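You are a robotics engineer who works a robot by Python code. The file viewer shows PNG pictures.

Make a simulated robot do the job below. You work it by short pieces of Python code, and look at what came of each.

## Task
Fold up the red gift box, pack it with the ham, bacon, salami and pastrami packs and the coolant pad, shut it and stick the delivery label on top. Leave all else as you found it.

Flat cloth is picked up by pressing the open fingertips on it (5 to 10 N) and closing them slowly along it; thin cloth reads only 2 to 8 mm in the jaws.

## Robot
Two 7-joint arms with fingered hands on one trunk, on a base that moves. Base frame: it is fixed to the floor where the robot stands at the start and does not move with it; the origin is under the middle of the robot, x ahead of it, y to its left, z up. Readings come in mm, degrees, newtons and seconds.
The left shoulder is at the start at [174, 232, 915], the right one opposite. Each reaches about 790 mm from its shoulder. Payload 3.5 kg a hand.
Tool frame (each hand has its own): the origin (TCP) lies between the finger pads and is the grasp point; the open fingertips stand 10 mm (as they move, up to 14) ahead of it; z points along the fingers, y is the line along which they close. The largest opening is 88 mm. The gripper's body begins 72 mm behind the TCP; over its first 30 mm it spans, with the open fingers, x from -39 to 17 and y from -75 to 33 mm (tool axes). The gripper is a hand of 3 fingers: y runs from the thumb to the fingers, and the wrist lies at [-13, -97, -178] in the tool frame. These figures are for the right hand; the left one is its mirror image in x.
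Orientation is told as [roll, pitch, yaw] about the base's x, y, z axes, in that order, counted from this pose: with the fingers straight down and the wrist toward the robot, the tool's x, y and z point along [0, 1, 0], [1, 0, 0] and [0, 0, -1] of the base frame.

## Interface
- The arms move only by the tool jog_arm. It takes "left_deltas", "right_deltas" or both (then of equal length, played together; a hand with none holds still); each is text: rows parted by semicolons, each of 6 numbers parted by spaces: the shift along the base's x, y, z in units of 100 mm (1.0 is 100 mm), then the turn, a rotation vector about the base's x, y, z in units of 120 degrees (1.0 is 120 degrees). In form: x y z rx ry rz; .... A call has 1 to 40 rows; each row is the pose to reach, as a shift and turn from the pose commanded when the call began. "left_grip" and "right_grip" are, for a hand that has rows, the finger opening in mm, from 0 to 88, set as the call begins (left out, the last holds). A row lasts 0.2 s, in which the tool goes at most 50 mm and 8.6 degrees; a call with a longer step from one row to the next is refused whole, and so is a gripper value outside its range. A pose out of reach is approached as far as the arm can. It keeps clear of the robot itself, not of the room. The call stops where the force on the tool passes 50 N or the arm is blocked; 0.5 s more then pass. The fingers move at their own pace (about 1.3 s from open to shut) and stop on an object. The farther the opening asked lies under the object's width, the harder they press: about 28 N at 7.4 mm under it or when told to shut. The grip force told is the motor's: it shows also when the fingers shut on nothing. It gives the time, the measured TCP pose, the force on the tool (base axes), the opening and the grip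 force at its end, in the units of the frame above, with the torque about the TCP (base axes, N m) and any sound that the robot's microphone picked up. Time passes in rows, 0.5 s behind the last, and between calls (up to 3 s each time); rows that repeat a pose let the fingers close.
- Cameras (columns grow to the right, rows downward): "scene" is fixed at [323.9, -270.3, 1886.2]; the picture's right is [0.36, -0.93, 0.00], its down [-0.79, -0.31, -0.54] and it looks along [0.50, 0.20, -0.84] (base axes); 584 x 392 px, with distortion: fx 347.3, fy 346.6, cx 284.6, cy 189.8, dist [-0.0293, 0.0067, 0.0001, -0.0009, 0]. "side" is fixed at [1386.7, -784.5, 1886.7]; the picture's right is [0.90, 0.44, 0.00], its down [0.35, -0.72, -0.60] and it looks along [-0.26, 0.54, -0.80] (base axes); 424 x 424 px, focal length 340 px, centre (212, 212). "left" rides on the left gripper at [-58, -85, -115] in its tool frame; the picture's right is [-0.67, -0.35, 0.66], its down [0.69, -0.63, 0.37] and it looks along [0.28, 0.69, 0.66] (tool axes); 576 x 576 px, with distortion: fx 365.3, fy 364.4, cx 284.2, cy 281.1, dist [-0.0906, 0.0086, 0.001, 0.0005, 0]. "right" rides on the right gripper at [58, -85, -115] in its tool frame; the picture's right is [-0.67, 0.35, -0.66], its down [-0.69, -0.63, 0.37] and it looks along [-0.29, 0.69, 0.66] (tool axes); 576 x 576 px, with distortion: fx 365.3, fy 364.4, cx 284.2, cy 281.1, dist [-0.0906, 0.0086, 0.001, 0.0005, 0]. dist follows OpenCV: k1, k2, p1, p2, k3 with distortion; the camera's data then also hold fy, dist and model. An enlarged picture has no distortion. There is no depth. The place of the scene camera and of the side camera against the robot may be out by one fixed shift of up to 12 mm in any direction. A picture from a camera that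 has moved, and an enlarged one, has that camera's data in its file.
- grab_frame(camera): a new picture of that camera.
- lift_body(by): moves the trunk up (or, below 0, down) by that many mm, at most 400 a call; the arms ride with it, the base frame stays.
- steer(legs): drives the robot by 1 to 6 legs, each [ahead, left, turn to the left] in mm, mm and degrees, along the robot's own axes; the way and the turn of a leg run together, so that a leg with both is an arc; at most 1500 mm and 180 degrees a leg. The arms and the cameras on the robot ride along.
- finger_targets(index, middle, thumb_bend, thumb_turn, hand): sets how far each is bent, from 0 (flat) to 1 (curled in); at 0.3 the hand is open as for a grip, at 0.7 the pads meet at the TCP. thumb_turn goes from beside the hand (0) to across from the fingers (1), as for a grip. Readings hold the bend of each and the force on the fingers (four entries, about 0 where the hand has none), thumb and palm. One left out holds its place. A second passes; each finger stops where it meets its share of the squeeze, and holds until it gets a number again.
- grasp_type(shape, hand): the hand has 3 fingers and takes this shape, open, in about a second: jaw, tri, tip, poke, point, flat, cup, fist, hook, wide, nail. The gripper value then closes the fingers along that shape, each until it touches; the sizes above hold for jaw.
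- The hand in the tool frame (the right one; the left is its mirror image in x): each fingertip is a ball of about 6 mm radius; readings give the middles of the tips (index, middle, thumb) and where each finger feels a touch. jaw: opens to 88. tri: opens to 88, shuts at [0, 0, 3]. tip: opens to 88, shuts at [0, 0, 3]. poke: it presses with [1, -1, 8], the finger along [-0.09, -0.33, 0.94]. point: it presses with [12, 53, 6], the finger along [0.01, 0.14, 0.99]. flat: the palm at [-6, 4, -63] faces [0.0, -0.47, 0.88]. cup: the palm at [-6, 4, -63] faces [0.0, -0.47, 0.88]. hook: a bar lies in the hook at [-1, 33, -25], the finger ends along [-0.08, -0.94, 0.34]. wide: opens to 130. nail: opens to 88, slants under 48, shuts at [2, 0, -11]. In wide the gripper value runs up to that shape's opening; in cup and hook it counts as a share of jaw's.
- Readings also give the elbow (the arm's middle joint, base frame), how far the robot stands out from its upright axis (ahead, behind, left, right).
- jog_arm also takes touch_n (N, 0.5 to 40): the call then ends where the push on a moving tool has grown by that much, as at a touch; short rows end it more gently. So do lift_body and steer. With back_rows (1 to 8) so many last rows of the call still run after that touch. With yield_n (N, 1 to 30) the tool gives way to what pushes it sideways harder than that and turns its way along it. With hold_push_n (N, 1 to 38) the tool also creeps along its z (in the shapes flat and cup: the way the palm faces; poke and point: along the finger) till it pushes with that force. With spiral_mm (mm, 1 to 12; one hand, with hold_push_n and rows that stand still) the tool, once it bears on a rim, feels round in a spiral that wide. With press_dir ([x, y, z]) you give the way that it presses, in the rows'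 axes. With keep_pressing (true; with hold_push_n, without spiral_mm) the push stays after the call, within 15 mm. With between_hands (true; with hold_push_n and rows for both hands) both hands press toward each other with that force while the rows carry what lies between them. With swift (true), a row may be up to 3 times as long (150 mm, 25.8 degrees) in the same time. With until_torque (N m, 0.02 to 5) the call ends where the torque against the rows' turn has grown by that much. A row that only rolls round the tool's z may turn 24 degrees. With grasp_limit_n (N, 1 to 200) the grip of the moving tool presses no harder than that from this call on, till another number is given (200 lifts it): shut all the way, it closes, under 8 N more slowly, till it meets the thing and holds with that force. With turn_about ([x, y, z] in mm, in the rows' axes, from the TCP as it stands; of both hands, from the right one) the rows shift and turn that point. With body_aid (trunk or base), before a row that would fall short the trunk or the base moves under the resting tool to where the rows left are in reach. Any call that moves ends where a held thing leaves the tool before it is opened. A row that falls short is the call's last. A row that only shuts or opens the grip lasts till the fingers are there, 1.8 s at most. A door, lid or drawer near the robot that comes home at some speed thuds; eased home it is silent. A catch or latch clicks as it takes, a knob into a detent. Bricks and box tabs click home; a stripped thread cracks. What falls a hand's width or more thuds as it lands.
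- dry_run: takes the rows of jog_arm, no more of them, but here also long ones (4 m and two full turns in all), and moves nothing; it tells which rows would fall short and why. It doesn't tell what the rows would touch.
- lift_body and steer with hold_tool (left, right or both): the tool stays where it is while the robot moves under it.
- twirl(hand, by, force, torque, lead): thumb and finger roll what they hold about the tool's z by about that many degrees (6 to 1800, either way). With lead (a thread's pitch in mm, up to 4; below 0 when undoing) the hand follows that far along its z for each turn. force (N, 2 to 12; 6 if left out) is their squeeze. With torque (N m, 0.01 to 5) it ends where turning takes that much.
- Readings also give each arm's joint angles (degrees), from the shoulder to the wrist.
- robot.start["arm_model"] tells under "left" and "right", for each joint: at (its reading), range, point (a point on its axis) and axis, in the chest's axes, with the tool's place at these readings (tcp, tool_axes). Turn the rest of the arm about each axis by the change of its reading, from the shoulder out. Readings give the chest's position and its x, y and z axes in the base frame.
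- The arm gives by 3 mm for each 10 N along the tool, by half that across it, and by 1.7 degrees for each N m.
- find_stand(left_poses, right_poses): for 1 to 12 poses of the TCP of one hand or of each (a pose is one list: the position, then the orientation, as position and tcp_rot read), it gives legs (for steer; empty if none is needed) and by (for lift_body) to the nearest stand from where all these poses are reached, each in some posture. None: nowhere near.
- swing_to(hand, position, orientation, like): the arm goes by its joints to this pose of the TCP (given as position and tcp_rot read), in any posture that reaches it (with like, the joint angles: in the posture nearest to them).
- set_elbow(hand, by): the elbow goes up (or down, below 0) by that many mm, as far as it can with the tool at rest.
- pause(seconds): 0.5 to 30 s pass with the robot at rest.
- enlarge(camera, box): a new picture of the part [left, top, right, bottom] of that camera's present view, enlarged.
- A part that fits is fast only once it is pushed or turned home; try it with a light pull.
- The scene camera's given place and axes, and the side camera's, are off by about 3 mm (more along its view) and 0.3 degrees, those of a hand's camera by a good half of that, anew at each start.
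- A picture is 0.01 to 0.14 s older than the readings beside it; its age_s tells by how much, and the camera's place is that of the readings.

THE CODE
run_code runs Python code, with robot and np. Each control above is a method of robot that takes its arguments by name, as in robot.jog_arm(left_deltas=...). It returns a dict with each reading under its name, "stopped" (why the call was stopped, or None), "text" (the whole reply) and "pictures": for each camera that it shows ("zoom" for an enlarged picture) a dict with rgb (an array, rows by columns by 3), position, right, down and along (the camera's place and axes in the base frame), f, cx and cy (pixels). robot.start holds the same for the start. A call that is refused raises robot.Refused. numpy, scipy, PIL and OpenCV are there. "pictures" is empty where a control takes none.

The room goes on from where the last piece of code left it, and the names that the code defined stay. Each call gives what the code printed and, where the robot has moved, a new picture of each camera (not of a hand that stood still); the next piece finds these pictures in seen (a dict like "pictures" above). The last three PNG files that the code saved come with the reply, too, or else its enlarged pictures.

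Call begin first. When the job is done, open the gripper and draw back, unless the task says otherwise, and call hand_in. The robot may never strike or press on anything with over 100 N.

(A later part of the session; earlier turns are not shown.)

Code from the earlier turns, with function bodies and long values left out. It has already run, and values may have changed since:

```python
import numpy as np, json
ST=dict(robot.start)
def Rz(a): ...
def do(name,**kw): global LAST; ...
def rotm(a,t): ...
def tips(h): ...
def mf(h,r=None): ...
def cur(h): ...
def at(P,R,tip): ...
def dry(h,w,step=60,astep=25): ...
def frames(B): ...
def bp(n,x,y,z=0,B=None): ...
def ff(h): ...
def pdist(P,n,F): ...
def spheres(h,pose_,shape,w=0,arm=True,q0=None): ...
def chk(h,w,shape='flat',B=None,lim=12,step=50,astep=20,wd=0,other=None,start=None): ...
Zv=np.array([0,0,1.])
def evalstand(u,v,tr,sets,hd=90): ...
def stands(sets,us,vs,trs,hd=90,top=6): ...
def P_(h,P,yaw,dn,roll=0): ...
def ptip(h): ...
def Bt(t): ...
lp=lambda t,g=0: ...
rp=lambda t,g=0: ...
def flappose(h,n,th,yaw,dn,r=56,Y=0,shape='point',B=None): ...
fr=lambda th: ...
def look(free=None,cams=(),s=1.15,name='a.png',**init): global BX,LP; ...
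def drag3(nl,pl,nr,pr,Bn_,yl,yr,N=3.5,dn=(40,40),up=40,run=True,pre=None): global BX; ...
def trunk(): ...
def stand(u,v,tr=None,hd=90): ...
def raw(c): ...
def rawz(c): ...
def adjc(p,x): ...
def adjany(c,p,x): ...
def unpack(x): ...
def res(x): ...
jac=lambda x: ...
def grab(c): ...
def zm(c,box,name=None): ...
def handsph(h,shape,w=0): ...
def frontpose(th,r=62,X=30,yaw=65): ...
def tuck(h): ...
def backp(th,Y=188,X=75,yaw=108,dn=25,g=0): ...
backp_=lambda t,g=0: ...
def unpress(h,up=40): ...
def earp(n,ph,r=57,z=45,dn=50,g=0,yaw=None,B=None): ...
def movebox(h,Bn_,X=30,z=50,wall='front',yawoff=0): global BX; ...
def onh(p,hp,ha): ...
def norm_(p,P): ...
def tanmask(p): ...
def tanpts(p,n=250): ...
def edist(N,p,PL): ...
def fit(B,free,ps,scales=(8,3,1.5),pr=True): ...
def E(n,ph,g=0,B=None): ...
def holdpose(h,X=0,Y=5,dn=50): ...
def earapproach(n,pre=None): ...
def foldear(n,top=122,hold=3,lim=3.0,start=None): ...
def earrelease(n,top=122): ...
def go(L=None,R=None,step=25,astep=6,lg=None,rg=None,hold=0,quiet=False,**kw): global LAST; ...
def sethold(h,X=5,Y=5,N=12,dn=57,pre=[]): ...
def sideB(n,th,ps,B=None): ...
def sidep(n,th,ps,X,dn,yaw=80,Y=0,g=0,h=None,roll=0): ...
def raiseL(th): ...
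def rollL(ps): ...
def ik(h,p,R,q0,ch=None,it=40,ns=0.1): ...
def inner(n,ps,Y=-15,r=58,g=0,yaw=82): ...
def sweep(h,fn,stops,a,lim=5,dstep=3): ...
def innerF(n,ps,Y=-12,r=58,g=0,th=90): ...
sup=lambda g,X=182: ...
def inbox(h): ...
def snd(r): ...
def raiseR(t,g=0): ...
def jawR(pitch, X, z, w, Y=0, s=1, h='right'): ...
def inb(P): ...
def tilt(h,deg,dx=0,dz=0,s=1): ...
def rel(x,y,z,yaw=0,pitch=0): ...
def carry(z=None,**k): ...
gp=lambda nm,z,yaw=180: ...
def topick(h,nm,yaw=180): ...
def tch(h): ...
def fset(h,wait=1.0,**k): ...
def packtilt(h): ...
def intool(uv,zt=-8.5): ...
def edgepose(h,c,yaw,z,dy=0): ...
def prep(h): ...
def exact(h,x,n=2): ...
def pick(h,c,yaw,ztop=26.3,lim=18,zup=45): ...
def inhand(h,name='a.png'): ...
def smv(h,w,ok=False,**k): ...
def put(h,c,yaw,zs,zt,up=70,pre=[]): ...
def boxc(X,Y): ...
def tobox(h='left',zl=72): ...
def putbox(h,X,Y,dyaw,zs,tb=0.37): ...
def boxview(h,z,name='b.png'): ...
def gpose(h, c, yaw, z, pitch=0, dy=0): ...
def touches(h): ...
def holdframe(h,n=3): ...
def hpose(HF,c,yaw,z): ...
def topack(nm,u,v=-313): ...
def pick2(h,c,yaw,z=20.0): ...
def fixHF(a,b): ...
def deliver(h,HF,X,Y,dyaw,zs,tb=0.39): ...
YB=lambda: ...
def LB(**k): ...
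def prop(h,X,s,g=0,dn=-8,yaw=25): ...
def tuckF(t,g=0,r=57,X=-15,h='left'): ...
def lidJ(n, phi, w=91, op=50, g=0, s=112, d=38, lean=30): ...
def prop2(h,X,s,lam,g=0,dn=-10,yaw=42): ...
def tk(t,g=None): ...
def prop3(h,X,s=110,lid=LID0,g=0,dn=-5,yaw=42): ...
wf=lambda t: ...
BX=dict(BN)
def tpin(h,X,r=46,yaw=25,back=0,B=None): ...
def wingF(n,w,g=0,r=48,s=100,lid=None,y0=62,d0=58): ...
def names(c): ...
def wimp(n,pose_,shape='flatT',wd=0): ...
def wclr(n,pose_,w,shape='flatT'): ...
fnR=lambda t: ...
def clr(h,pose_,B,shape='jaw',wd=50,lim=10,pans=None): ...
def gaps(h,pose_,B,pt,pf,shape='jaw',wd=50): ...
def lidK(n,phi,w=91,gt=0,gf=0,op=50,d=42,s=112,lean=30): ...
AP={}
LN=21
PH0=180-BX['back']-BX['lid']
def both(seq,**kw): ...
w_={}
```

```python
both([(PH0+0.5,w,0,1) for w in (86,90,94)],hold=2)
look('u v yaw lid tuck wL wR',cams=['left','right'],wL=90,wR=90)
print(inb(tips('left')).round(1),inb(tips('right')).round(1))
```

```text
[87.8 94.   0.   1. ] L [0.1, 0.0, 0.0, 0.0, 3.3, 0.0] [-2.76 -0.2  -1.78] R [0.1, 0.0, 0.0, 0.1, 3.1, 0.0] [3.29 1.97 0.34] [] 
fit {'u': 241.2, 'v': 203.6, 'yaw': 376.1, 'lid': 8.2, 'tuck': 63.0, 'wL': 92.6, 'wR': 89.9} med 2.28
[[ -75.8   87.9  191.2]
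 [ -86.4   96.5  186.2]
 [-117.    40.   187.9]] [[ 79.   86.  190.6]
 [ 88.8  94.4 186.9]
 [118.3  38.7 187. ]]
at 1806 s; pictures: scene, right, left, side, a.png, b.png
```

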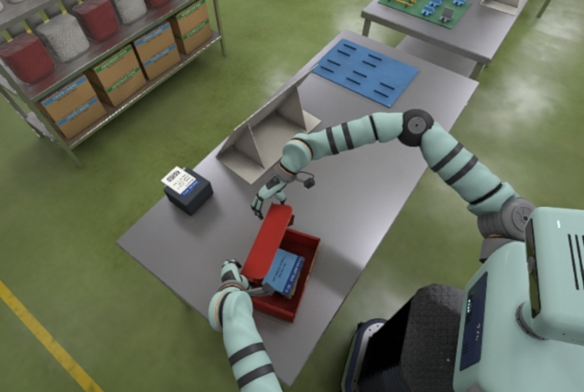

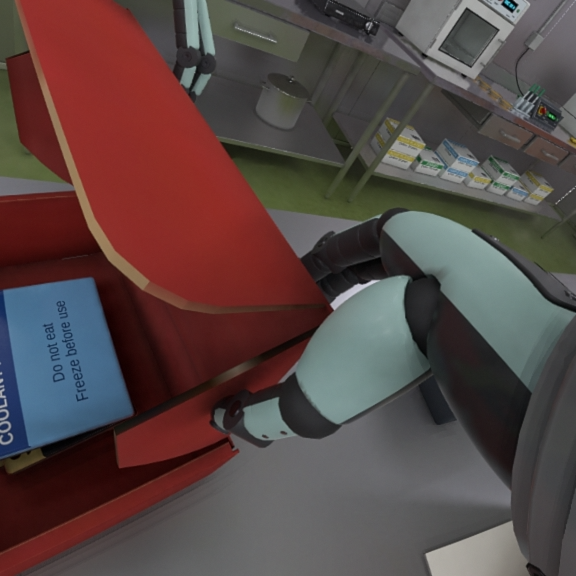

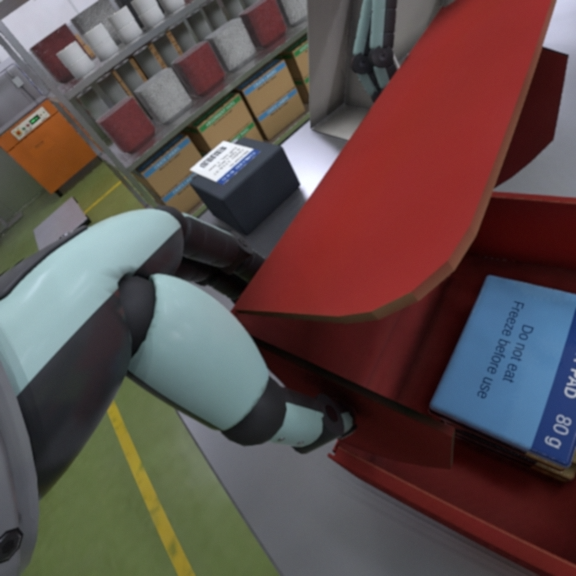

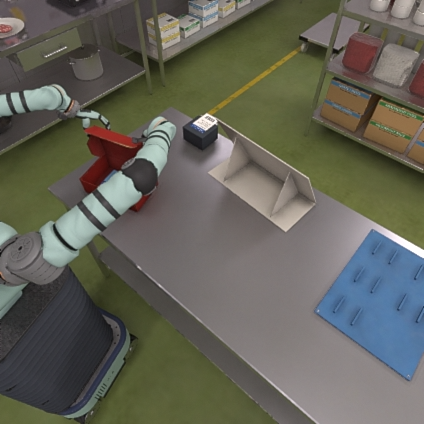

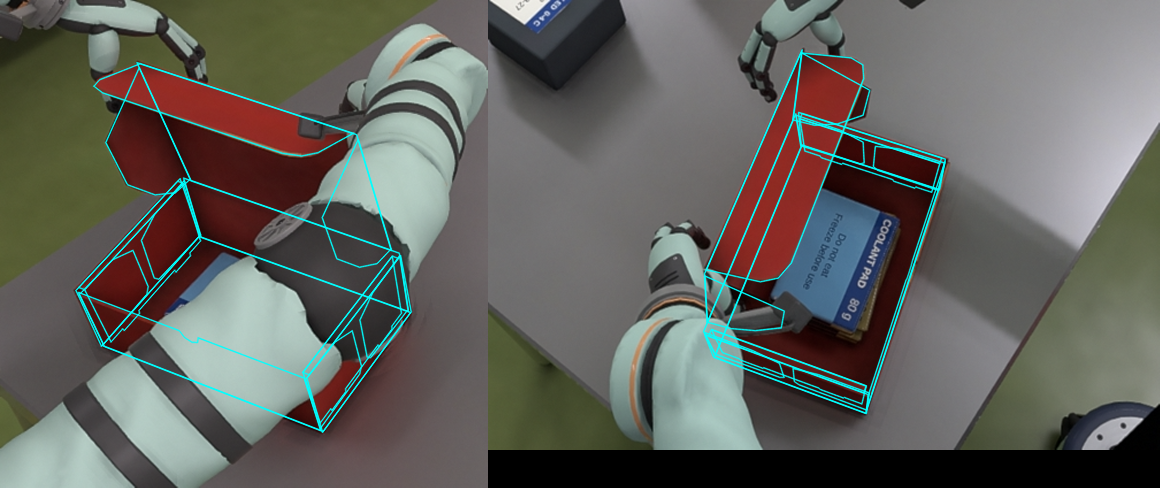

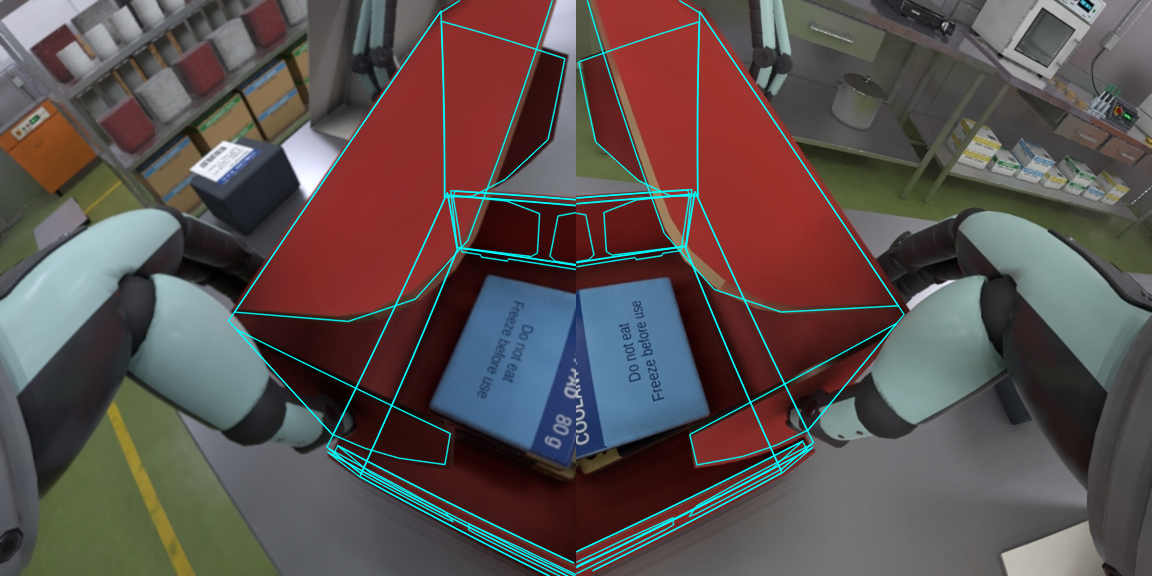

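```python
BX.update(u=242.0,v=203.7,yaw=375.9)
for a_,b_ in ((87,79),(79,72),(72,65)):
    r=both([(ph,94,0,0.5) for ph in np.linspace(a_,b_,4)[1:]])
    if max(ff('left')+ff('right'))>7 or r['stopped']: break
B1=dict(BX)
look('u v yaw lid tuck wL wR',cams=['left','right'],lid=180-BX['back']-b_+2)
print(inb(tips('left')).round(1),inb(tips('right')).round(1))
```

```text
[79.  94.   0.   0.5] L [0.1, 0.0, 0.1, 0.0, 2.7, 0.0] [-2.84 -0.21  1.5 ] R [0.1, 0.0, 0.0, 0.0, 2.3, 0.0] [2.13 0.55 0.1 ] [] 
[72.  94.   0.   0.5] L [0.0, 0.0, 0.1, 0.0, 1.6, 0.0] [-1.05  0.45  0.3 ] R [0.0, 0.0, 0.0, 0.1, 1.8, 0.1] [1.45 0.79 0.4 ] [] 
[65.  94.   0.   0.5] L [0.0, 0.0, 0.1, 0.0, 1.5, 0.0] [-1.44  0.77  0.3 ] R [0.0, 0.0, 0.1, 0.0, 1.4, 0.0] [ 0.56 -0.17  1.4 ] [] 
fit {'u': 242.0, 'v': 202.2, 'yaw': 375.6, 'lid': 25.2, 'tuck': 62.6, 'wL': 95.1, 'wR': 90.6} med 2.84
[[ -75.5   44.5  186.8]
 [ -86.2   54.3  185.5]
 [-115.1    0.9  165.8]] [[ 75.7  43.  184.6]
 [ 86.3  51.8 184. ]
 [116.    0.2 163. ]]
at 1810 s; pictures: scene, right, left, side, a.png, b.png
```

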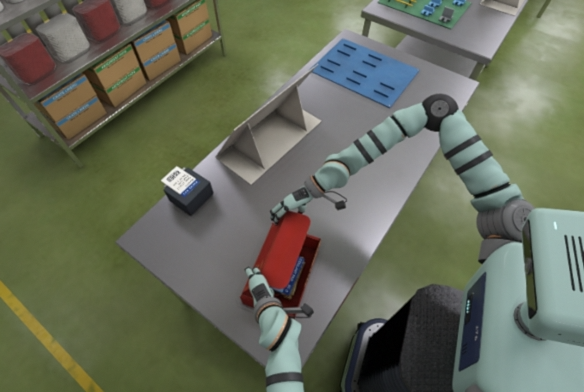

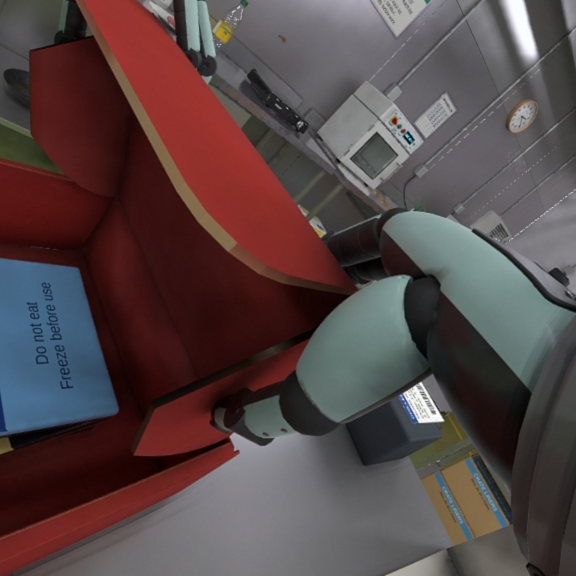

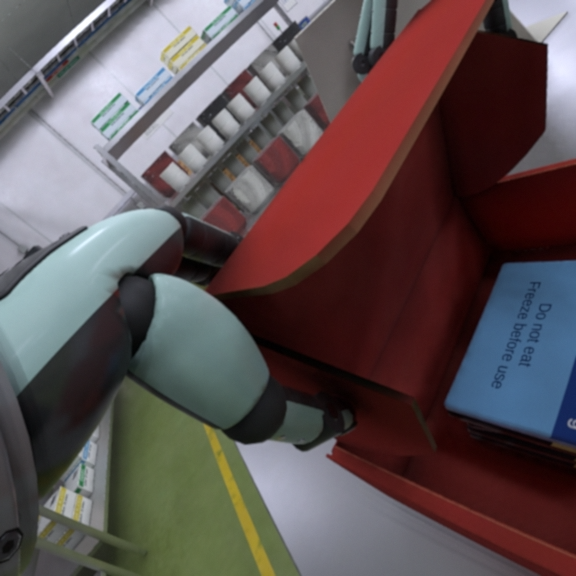

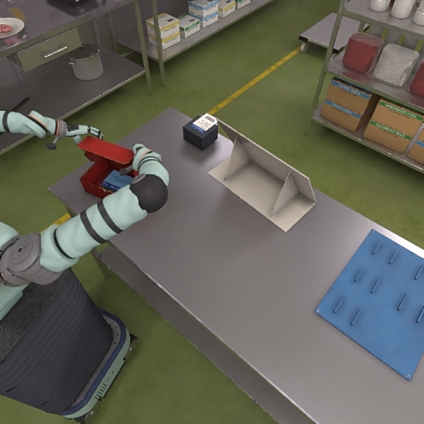

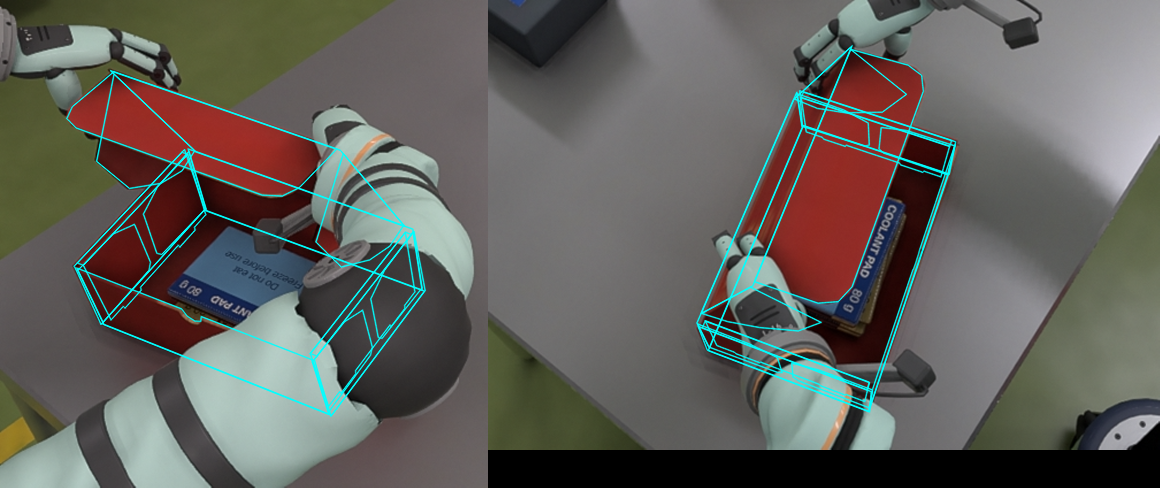

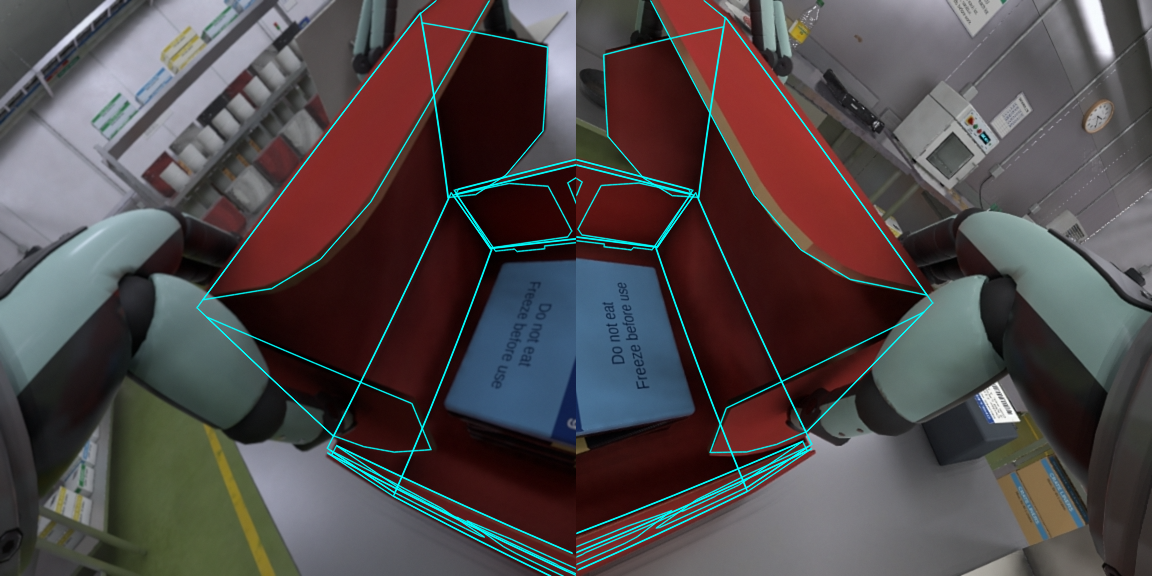

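```python
BX.update(u=242.0,v=203.0,yaw=375.8)
for n_,h_ in (('R','right'),('L','left')):
    chk(h_,[lidK(n_,ph,92,0,0.5,lean=LN)[0] for ph in (50,36)],'jaw',wd=50,B=LB(lid=180-87.7-36,wL=91,wR=91),start=lidK(n_,37,92,0,0.5,lean=LN)[0])
for a_,b_ in ((65,55),(55,45),(45,36)):
    r=both([(ph,92,0,0.5) for ph in np.linspace(a_,b_,4)[1:]])
    if max(ff('left')+ff('right'))>7 or r['stopped']: break
look('u v yaw lid tuck wL wR',cams=['left','right'],lid=180-BX['back']-b_-1,wL=92,wR=90)
print(inb(tips('left')).round(1),inb(tips('right')).round(1))
```

```text
chk right n 2 ik 0 marg 27 q6 -38..-21 thumb-wR -1@0; index-lid 0@1; thumb-lid 3@0; index-tuck 8@1; middle-lid 9@1; thumb-tuck 10@0
chk left n 2 ik 0 marg 26 q6 -42..-40 thumb-wL -1@0; index-lid 1@1; thumb-lid 3@0; index-tuck 8@1; middle-lid 9@1; thumb-tuck 10@0
[55.  92.   0.   0.5] L [2.6, 0.0, 0.0, 0.0, 2.0, 0.0] [-0.78  1.04  0.8 ] R [1.1, 0.0, 0.0, 0.0, 1.7, 0.0] [2.11 0.64 2.2 ] [] 
[45.  92.   0.   0.5] L [1.3, 0.0, 0.0, 0.0, 1.8, 0.1] [-1.39  0.99  1.9 ] R [0.4, 0.0, 0.0, 0.0, 1.8, 0.0] [ 1.1  -0.65  1.5 ] [] 
[36.  92.   0.   0.5] L [0.9, 0.1, 0.0, 0.0, 1.8, 0.0] [-2.11 -0.23  0.5 ] R [0.7, 0.0, 0.1, 0.0, 2.0, 0.0] [1.67 0.33 0.5 ] [] 
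fit {'u': 244.8, 'v': 196.0, 'yaw': 375.5, 'lid': 56.0, 'tuck': 63.4, 'wL': 94.1, 'wR': 92.8} med 4.55
[[ -81.    -2.3  149.8]
 [ -93.3    5.1  152.1]
 [-116.9  -25.6  117.7]] [[ 79.3   1.1 149.7]
 [ 89.5   9.3 152.9]
 [115.2 -21.5 117.5]]
at 1813 s; pictures: scene, right, left, side, a.png, b.png
```

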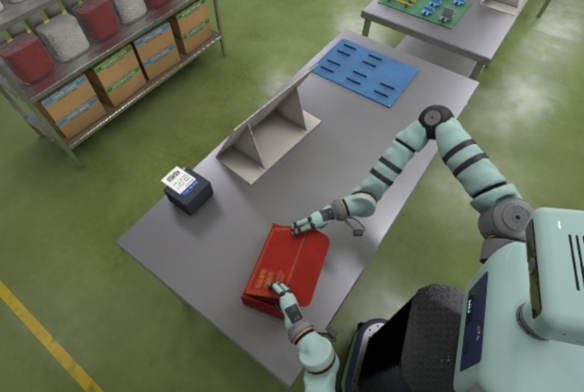

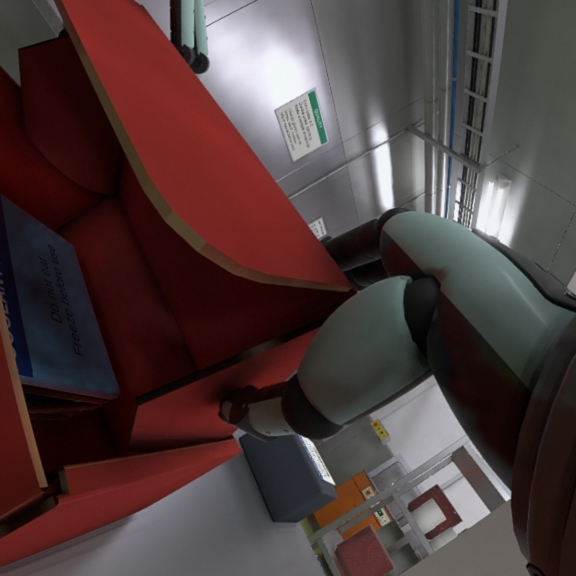

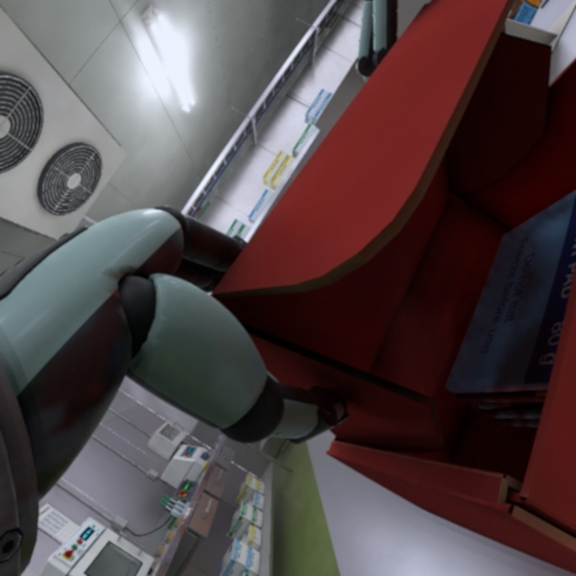

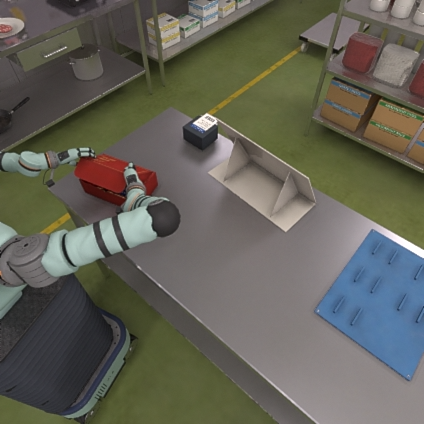

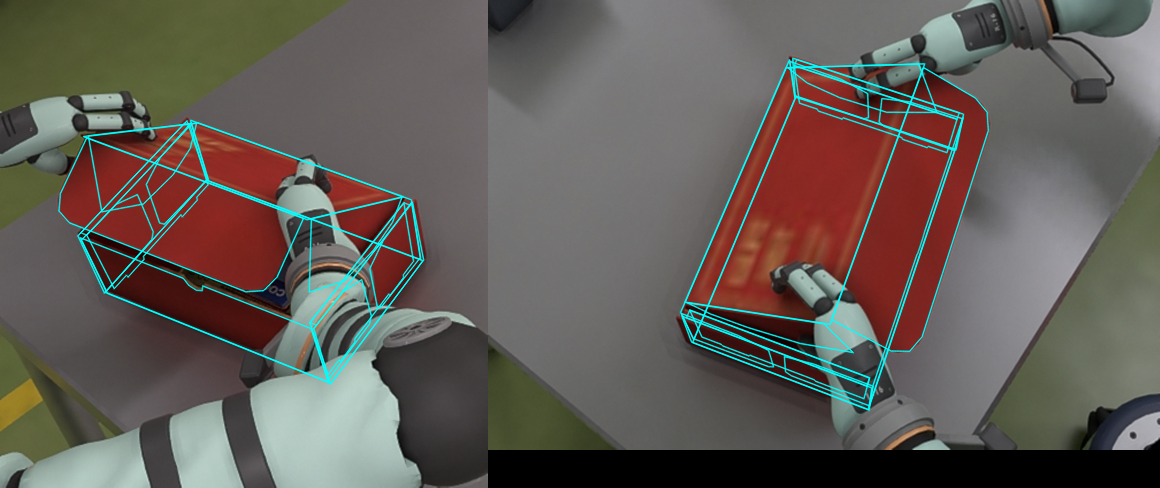

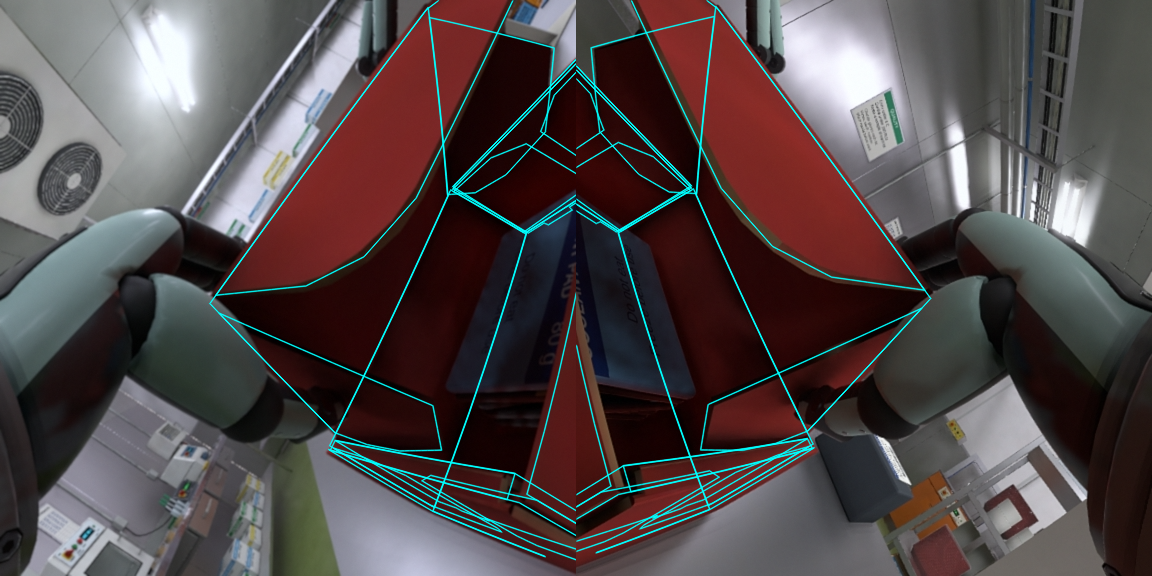

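```python
BX.update(u=243.0,v=199.0,yaw=375.6)
ex_=Rz(BX['yaw'])[:,0]
pl_,Rl_=cur('left');pr_,Rr_=cur('right')
r=go(L=(pl_-ex_*12,Rl_),R=(pr_+ex_*12,Rr_),step=4,hold=2)
for ph in (42,48,54,60):
    r=both([(ph-3,90,11,0.5),(ph,90,11,0.5)],hold=2)
    if max(ff('left')[:2]+ff('right')[:2])<0.25: break
look('u v yaw lid tuck wL wR',cams=['left','right'],lid=180-BX['back']-ph+3,wL=89,wR=89)
```

```text
L [141.2 154.1 135.4] err 2.5/0.2 F [-0.7  0.   0.3] w 49.0 g 0.1 ff [0.4, 0.0, 0.0, 0.0, 0.0, 0.1] el [-146. -211.  220.] q [51, 55, -58, 119, 2, -41, 74]
R [351.7 214.9 134.9] err 3.3/0.2 F [-0.  -0.2 -0.5] w 49.3 g 0.1 ff [0.3, 0.0, 0.0, 0.0, 0.0, 0.1] el [713.  26. 391.] q [93, 72, -115, 117, -42, -44, 144]
   ! stopped in row 4 (right hand): the held thing left the tool; the commanded pose is now the measured one []
[42.  90.  11.   0.5] L [0.3, 0.0, 0.0, 0.1, 0.0, 0.0] [0.02 0.29 0.18] R [0.0, 0.0, 0.0, 0.1, 0.1, 0.0] [-0.18  0.39 -0.59] [] 
[48.  90.  11.   0.5] L [0.0, 0.1, 0.1, 0.0, 0.0, 0.1] [ 0.21  0.04 -0.28] R [0.0, 0.1, 0.1, 0.1, 0.0, 0.0] [ 0.02  0.32 -0.18] [] 
fit {'u': 244.5, 'v': 196.5, 'yaw': 375.1, 'lid': 43.9, 'tuck': 63.3, 'wL': 87.4, 'wR': 85.4} med 2.89
at 1818 s; pictures: scene, right, left, side, a.png, b.png
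```

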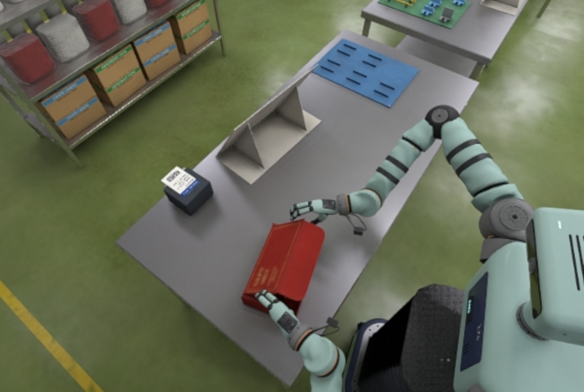

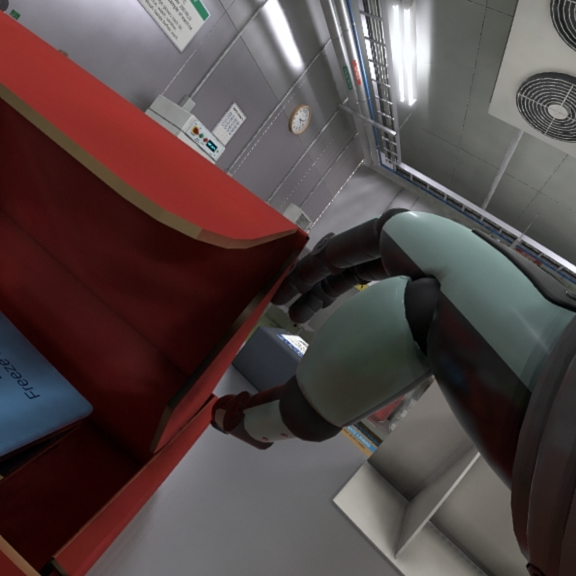

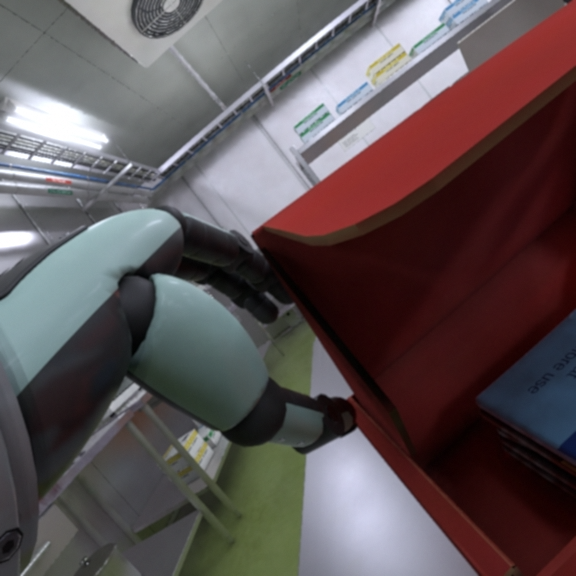

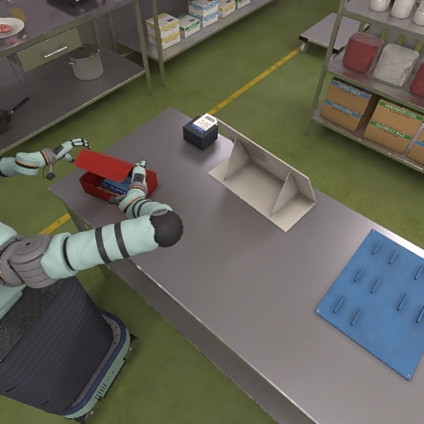

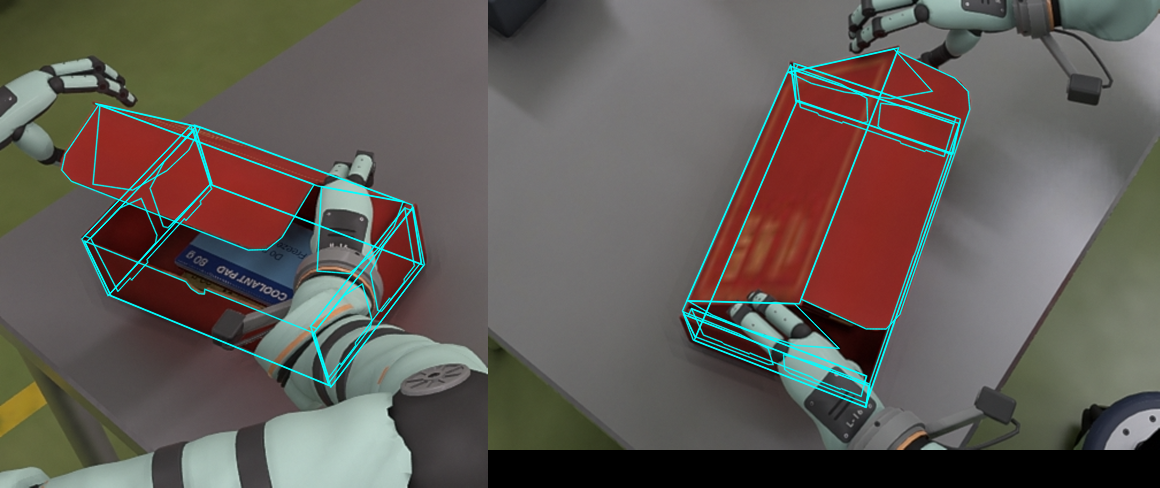

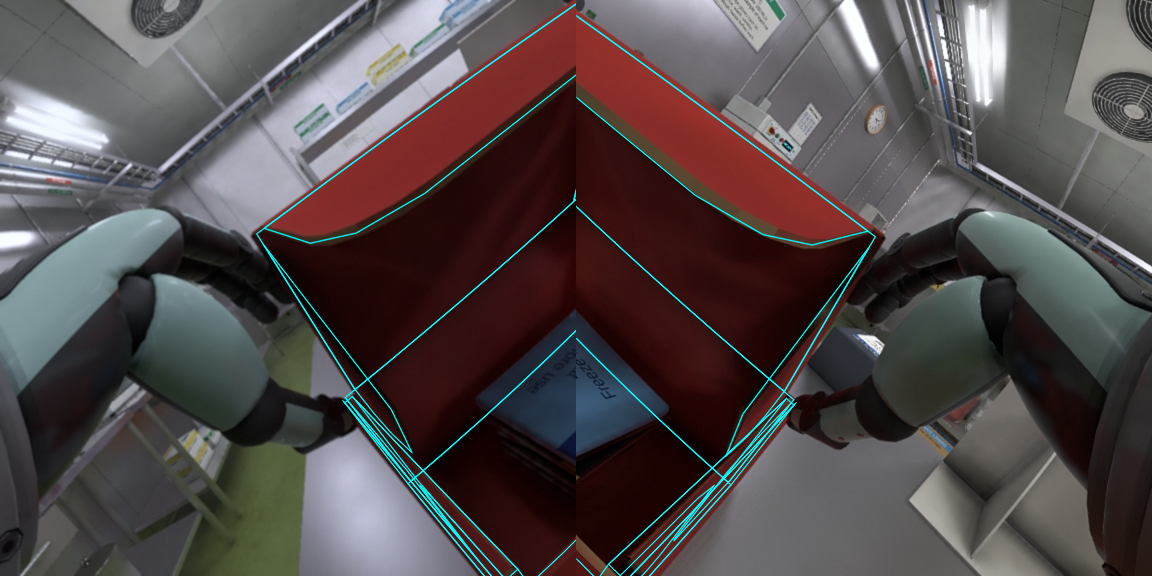

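```python
ex_=Rz(BX['yaw'])[:,0];nl_=-frames(BX)['lid'][0][:,2]
pl_,Rl_=cur('left');pr_,Rr_=cur('right')
wl_=[(pl_+nl_*10-ex_*8,Rl_),(pl_+nl_*25-ex_*70+Zv*20,Rl_)];wr_=[(pr_+nl_*10+ex_*8,Rr_),(pr_+nl_*25+ex_*70+Zv*20,Rr_)]
chk('left',wl_,'jaw',wd=50);chk('right',wr_,'jaw',wd=50)
r=go(L=wl_,R=wr_,step=12,hold=2)
do('pause',seconds=2)
look('u v yaw lid tuck wL wR back front',cams=['left','right'])
```

```text
chk left n 3 ik 0 marg 23 q6 -55..-47 
chk right n 3 ik 0 marg 24 q6 -46..-29 
L [ 52.6 157.6 185.5] err 1.5/0.2 F [ 0.  -0.2 -0.1] w 49.3 g 0.1 ff [0.0, 0.0, 0.0, 0.0, 0.0, 0.0] el [-169. -259.  225.] q [42, 61, -39, 121, 19, -48, 85]
R [428.7 260.  187. ] err 0.4/0.2 F [ 0.1 -0.5  0.1] w 50.4 g 0.1 ff [0.1, 0.0, 0.1, 0.1, 0.1, 0.1] el [766. -21. 403.] q [90, 86, -105, 117, -30, -34, 155]
fit {'u': 243.2, 'v': 199.6, 'yaw': 375.4, 'lid': 39.5, 'tuck': 66.2, 'wL': 84.4, 'wR': 83.7, 'back': 91.4, 'front': 88.7} med 2.16
at 1822 s; pictures: scene, right, left, side, a.png, b.png
```

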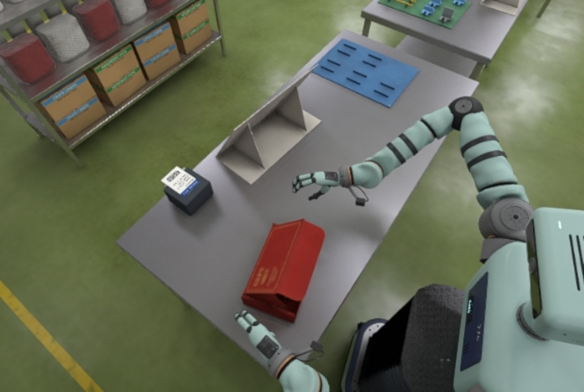

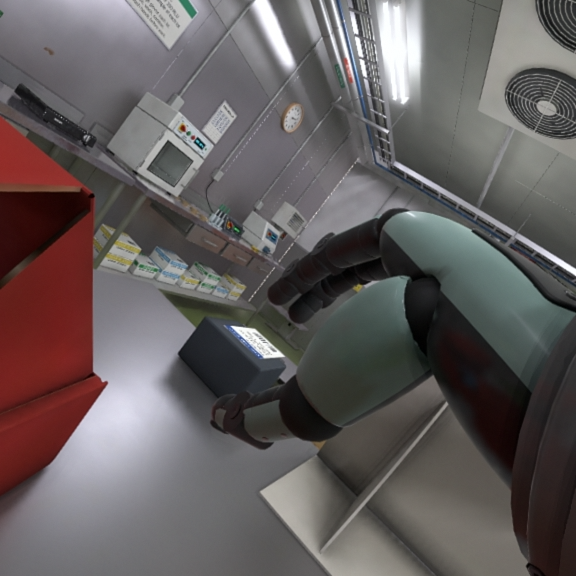

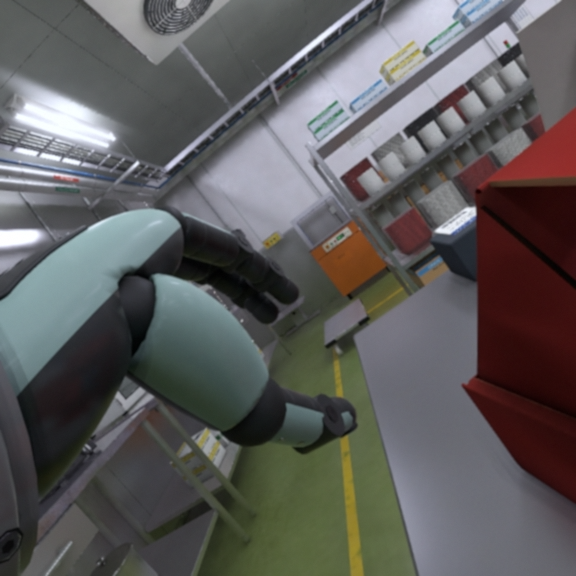

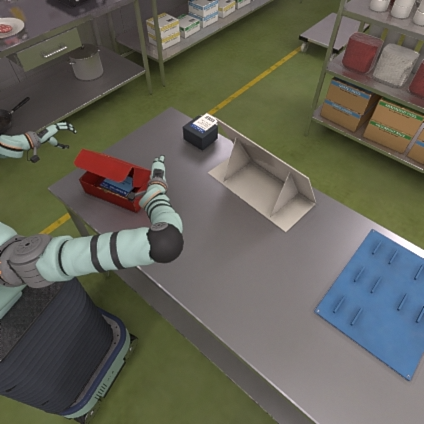

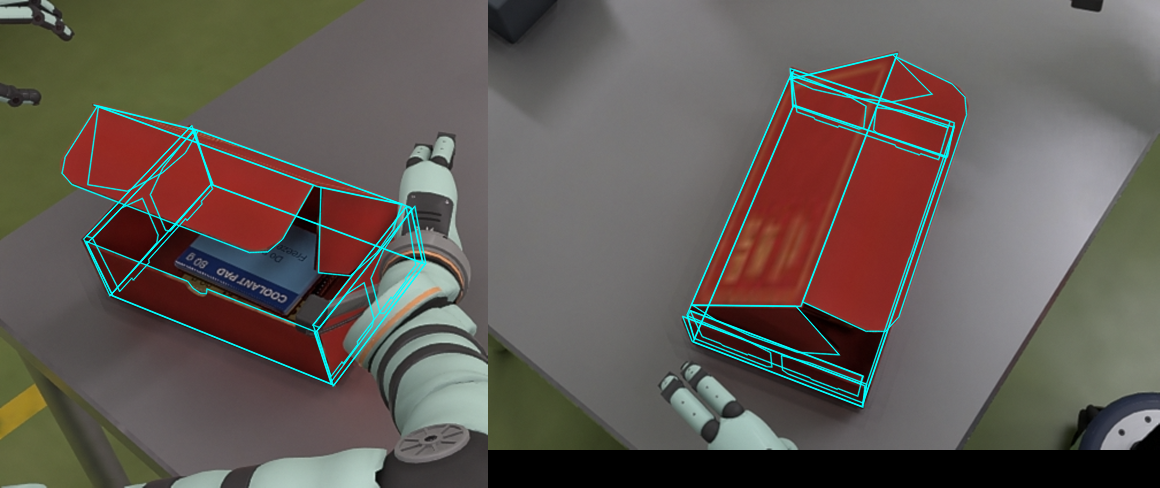

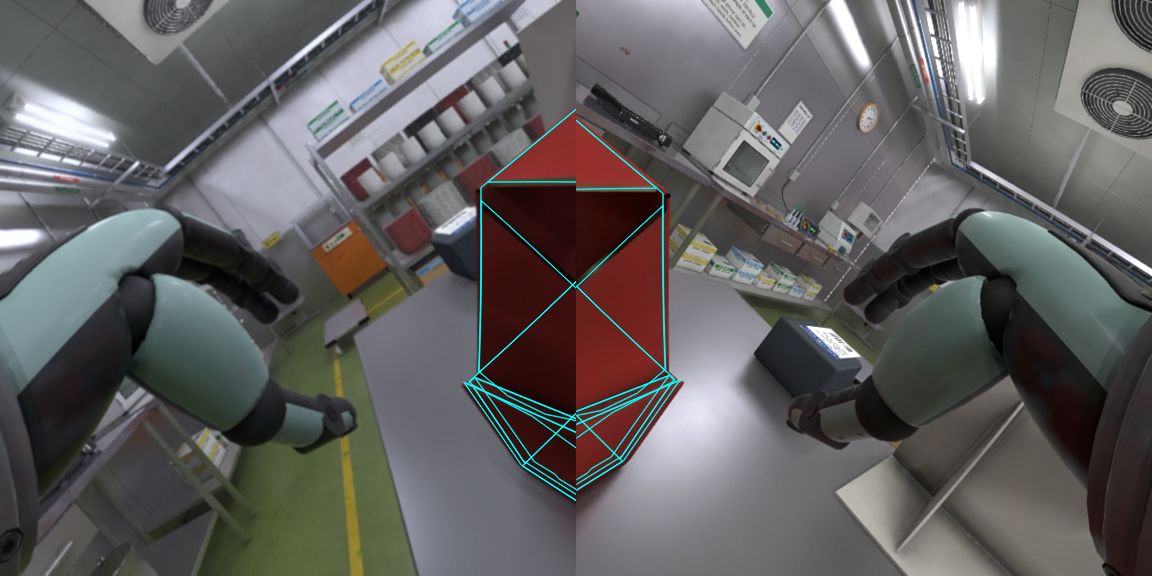

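```python
BX.update(back=90.5,lid=40.5,u=243.3,v=199.0,tuck=65,wL=86,wR=86,front=88.5)
def tuckJ(phi,th,X=-45,op=60,d=48,gt=0,gf=0,lean=0,h='right'):
    Bq=LB(lid=180-BX['back']-phi,tuck=th);Fq=frames(Bq);Rl,tl=Fq['lid'];sg=1 if h=='right' else -1
    T=bp('tuck',X,311+d,-7.8-gt,Bq);Tl=(T-tl)@Rl;D=op+12.5;dz=-7.8-gf-Tl[2];ds=-np.sqrt(D*D-dz*dz)
    y=Rl@np.array([0,ds,dz])/D;xb=Rl[:,0];z=np.cross(xb,y);z*=np.sign(-z[2]);z=z*np.cos(np.radians(lean))-sg*xb*np.sin(np.radians(lean));Rr_=np.c_[np.cross(y,z),y,z]
    return at(T,Rr_,np.array([0,-(op/2+6.4),2.5])),Bq
for ph,th,op_ in ((49,65,76),(49,85,68),(49,107,58),(27,107,58),(22,107,58)):
    po,Bq=tuckJ(ph,th,op=op_);tip_=inb(np.array([bp('tuck',0,383,0,Bq)]))[0]
    print(ph,th,po[0].round(),po[1][:,2].round(2),'tuck edge',tip_.round(1),clr('right',po,Bq,wd=op_))
def bstop(X=-98,z=48,beta=62,g=0,tilt=10):
    Rb=Rz(BX['yaw']);y=Rb@np.array([np.sin(np.radians(beta)),np.cos(np.radians(beta)),0]);zz=-Zv*np.cos(np.radians(tilt))+y*np.sin(np.radians(tilt));y=y*np.cos(np.radians(tilt))+Zv*np.sin(np.radians(tilt));Rr_=np.c_[np.cross(y,zz),y,zz]
    P=bp('base',X,95,z);p_=P-Rr_@np.array([-5,49,2.])
    D,_,_=spheres('left',(p_,Rr_),'jaw',88,arm=False);S=np.vstack([D['index'],D['middle']]);c=(pdist(S[:,:3],'back',frames(BX))-S[:,3]).min()
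    return p_+Rb[:,1]*(g-c),Rr_
for be,ti in ((62,10),(50,15),(70,20),(40,25)):
    po=bstop(beta=be,tilt=ti);print(be,ti,po[0].round(),clr('left',po,BX,wd=88,lim=14))
```

```text
49 65 [207. 160. 180.] [ 0.07 -0.27 -0.96] tuck edge [  0.  -91.9 175.9] middle-lid -0.5 index-lid -0.2 thumb-tuck 0.9
49 85 [207. 162. 172.] [ 0.03 -0.1  -0.99] tuck edge [  0.  -81.  153.4] middle-lid -0.4 index-lid -0.4 thumb-tuck 0.7
49 107 [205. 168. 164.] [-0.02  0.06 -1.  ] tuck edge [  0.  -60.9 134.7] index-lid -0.5 middle-lid -0.3 thumb-tuck 0.4
27 107 [212. 145. 121.] [-0.11  0.42 -0.9 ] tuck edge [  0.  -71.4  78.5] index-lid -0.5 middle-lid -0.3 thumb-tuck 0.4
22 107 [212. 142. 110.] [-0.14  0.49 -0.86] tuck edge [ -0.  -70.7  65.5] index-lid -0.5 middle-lid -0.3 thumb-tuck 0.4 thumb-front 5.2
62 10 [ 85. 233.  43.] index-lid 0.0 index-back 0.0 index-wL 1.7 index-strL 5.1 index-inL 5.1 index-outL 7.7 index-beL 8.0 middle-outL 13.8
50 15 [ 92. 229.  39.] index-lid -0.4 index-back -0.4 index-wL 0.1 index-strL 3.6 index-inL 3.6 index-outL 5.9 index-beL 6.5 middle-outL 9.7 palm-lid 11.1 palm-wL 11.1 middle-back 11.2 middle-beL 12.9 middle-strL 13.1 middle-lid 13.3
70 20 [ 83. 241.  35.] index-back 0.0 index-lid 0.7 index-wL 1.3 index-outL 1.4 index-inL 2.1 index-strL 2.1 index-beL 2.8 thumb-table 10.3 middle-outL 13.7
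40 25 [ 98. 232.  31.] index-lid -3.7 index-wL -3.7 index-back -3.4 index-inL -1.3 index-strL -1.3 index-outL 1.7 thumb-table 2.3 index-beL 2.5 middle-outL 4.4 middle-back 6.7 middle-strL 7.9 palm-wL 8.0 palm-lid 8.0 middle-beL 8.1 middle-inL 10.4 middle-lid 11.5 middle-wL 11.9
at 1822 s; pictures: none, as the robot has not moved
```

```python
def bstop(X=-92,z=50,beta=70,g=0,tilt=15,lead=12):
    Rb=Rz(BX['yaw']);y=Rb@np.array([np.sin(np.radians(beta)),np.cos(np.radians(beta)),0]);zz=-Zv*np.cos(np.radians(tilt))+y*np.sin(np.radians(tilt));y=y*np.cos(np.radians(tilt))+Zv*np.sin(np.radians(tilt));Rr_=rotm(Rb[:,0],np.radians(-lead))@np.c_[np.cross(y,zz),y,zz]
    P=bp('base',X,95,z);p_=P-Rr_@np.array([-5,49,2.])
    for _ in range(2):
        D,_,_=spheres('left',(p_,Rr_),'jaw',88,arm=False);S=np.vstack([D['index'],D['middle']]);c=(pdist(S[:,:3],'back',frames(BX))-S[:,3]).min();p_=p_+Rb[:,1]*(1-c)
    return p_+Rb[:,1]*(g-1),Rr_
for be,ti,le in ((70,15,12),(60,10,12),(80,15,8)):
    po=bstop(beta=be,tilt=ti,lead=le);print(be,ti,le,po[0].round(),po[1][:,2].round(2),clr('left',po,BX,wd=88,lim=14),inb(np.array([po[0]+po[1]@np.array([-5,49,2.])])).round())
SR=[tuckJ(49,65,op=76,gt=40,gf=40)[0]]+[tuckJ(ph,th,op=op_)[0] for ph,th,op_ in ((49,65,76),(49,107,58),(27,107,58),(22,107,58))]
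po=bstop();SL=[(po[0]+np.array([-20,20,60]),po[1]),po]
print(evalstand(342,-349,230,[('right',SR),('left',SL)],104.4))
for hd_ in (104.4,90,80):
    print(hd_);stands([('right',SR),('left',SL)],(200,260,320,380),(-350,-390,-430),(230,300,370),hd=hd_,top=4)
```

```text
70 15 12 [ 90. 233.  43.] [ 0.26 -0.05 -0.96] index-lid 0.0 index-back 0.0 index-wL 4.3 index-strL 8.0 index-inL 8.0 index-outL 10.3 index-beL 10.7 middle-back 13.5 [[-92.  87.  52.]]
60 10 12 [ 94. 226.  49.] [ 0.18 -0.08 -0.98] index-back 0.0 index-lid 0.0 index-wL 6.6 index-strL 10.9 index-inL 10.9 middle-back 12.7 index-beL 13.9 [[-92.  87.  52.]]
80 15 8 [ 87. 241.  41.] [ 0.27 -0.02 -0.96] index-lid 0.0 index-back 0.0 index-wL 3.8 index-strL 7.3 index-inL 7.3 index-outL 9.3 index-beL 10.0 [[-92.  87.  52.]]
[(29, 99), (20, 87)]
104.4
((320, -350, 230), [(25, 99), (24, 84)])
((260, -350, 230), [(15, 99), (31, 78)])
((200, -350, 230), [(8, 97), (34, 72)])
((380, -350, 230), [(37, 99), (4, 91)])
90
((260, -350, 300), [(39, 85), (43, 69)])
((320, -350, 230), [(37, 94), (44, 79)])
((260, -390, 230), [(35, 91), (41, 76)])
((320, -390, 230), [(32, 90), (35, 83)])
80
((200, -350, 300), [(38, 72), (57, 58)])
((200, -390, 230), [(37, 79), (53, 66)])
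((200, -350, 370), [(33, 60), (44, 56)])
((260, -350, 230), [(33, 89), (47, 66)])
at 1822 s; pictures: none, as the robot has not moved
```

```python
po=bstop(lead=17,g=3);print(clr('left',po,BX,wd=88,lim=14))
Yb_=Rz(BX['yaw'])[:,1]
WL=[(po[0]+np.array([-60,10,130]),po[1]),(po[0]+Yb_*18+np.array([-5,0,70]),po[1]),(po[0]+Yb_*12,po[1]),po]
chk('left',WL,'jaw',wd=88);dry('left',WL)
pj=tuckJ(49,65,op=76,gt=8,gf=8)[0]
WR=[(pj[0]+np.array([150,40,90]),pj[1]),(pj[0]+np.array([0,0,70]),pj[1]),pj]
Do,_,_=spheres('left',po,'jaw',88)
chk('right',WR,'jaw',wd=80,other=Do);dry('right',WR+SR[1:])
for ph,th,op_ in ((49,107,58),(27,107,58),(22,107,58)):
    p2,Bq=tuckJ(ph,th,op=op_);chk('right',[p2],'jaw',wd=op_,B=Bq,other=Do,start=p2,lim=25)
```

```text
index-back 3.0 index-lid 5.1 index-wL 8.5 index-strL 11.9 index-inL 11.9 index-outL 13.0 index-beL 13.5
chk left n 9 ik 9 marg 7 q6 -23..97 index-back 3@8; index-lid 5@8; index-wL 9@8; index-strL 12@8; index-inL 12@8
dry left 8 left hand would fall short: row 7 (row 7: the arm is stretched; short by 35.0 mm and 0.0 degrees; another posture of the arm reaches the last pose; with body_aid the robot looks for a place from which the rows are in reach)
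chk right n 9 ik 0 marg 10 q6 -79..-31 middle-lid 9@8; index-lid 9@8; thumb-tuck 10@8
dry right 12 every row is in reach
chk right n 1 ik 0 marg 32 q6 -62..-62 index-lid -1@0; middle-lid 0@0; thumb-tuck 0@0; thumb-lid 24@0
chk right n 1 ik 0 marg 24 q6 -106..-106 index-lid -1@0; middle-lid 0@0; thumb-tuck 0@0; thumb-front 19@0; thumb-lid 24@0
chk right n 1 ik 0 marg 24 q6 -114..-114 index-lid -1@0; middle-lid 0@0; thumb-tuck 0@0; thumb-front 5@0; thumb-lid 24@0
at 1822 s; pictures: scene, side
```

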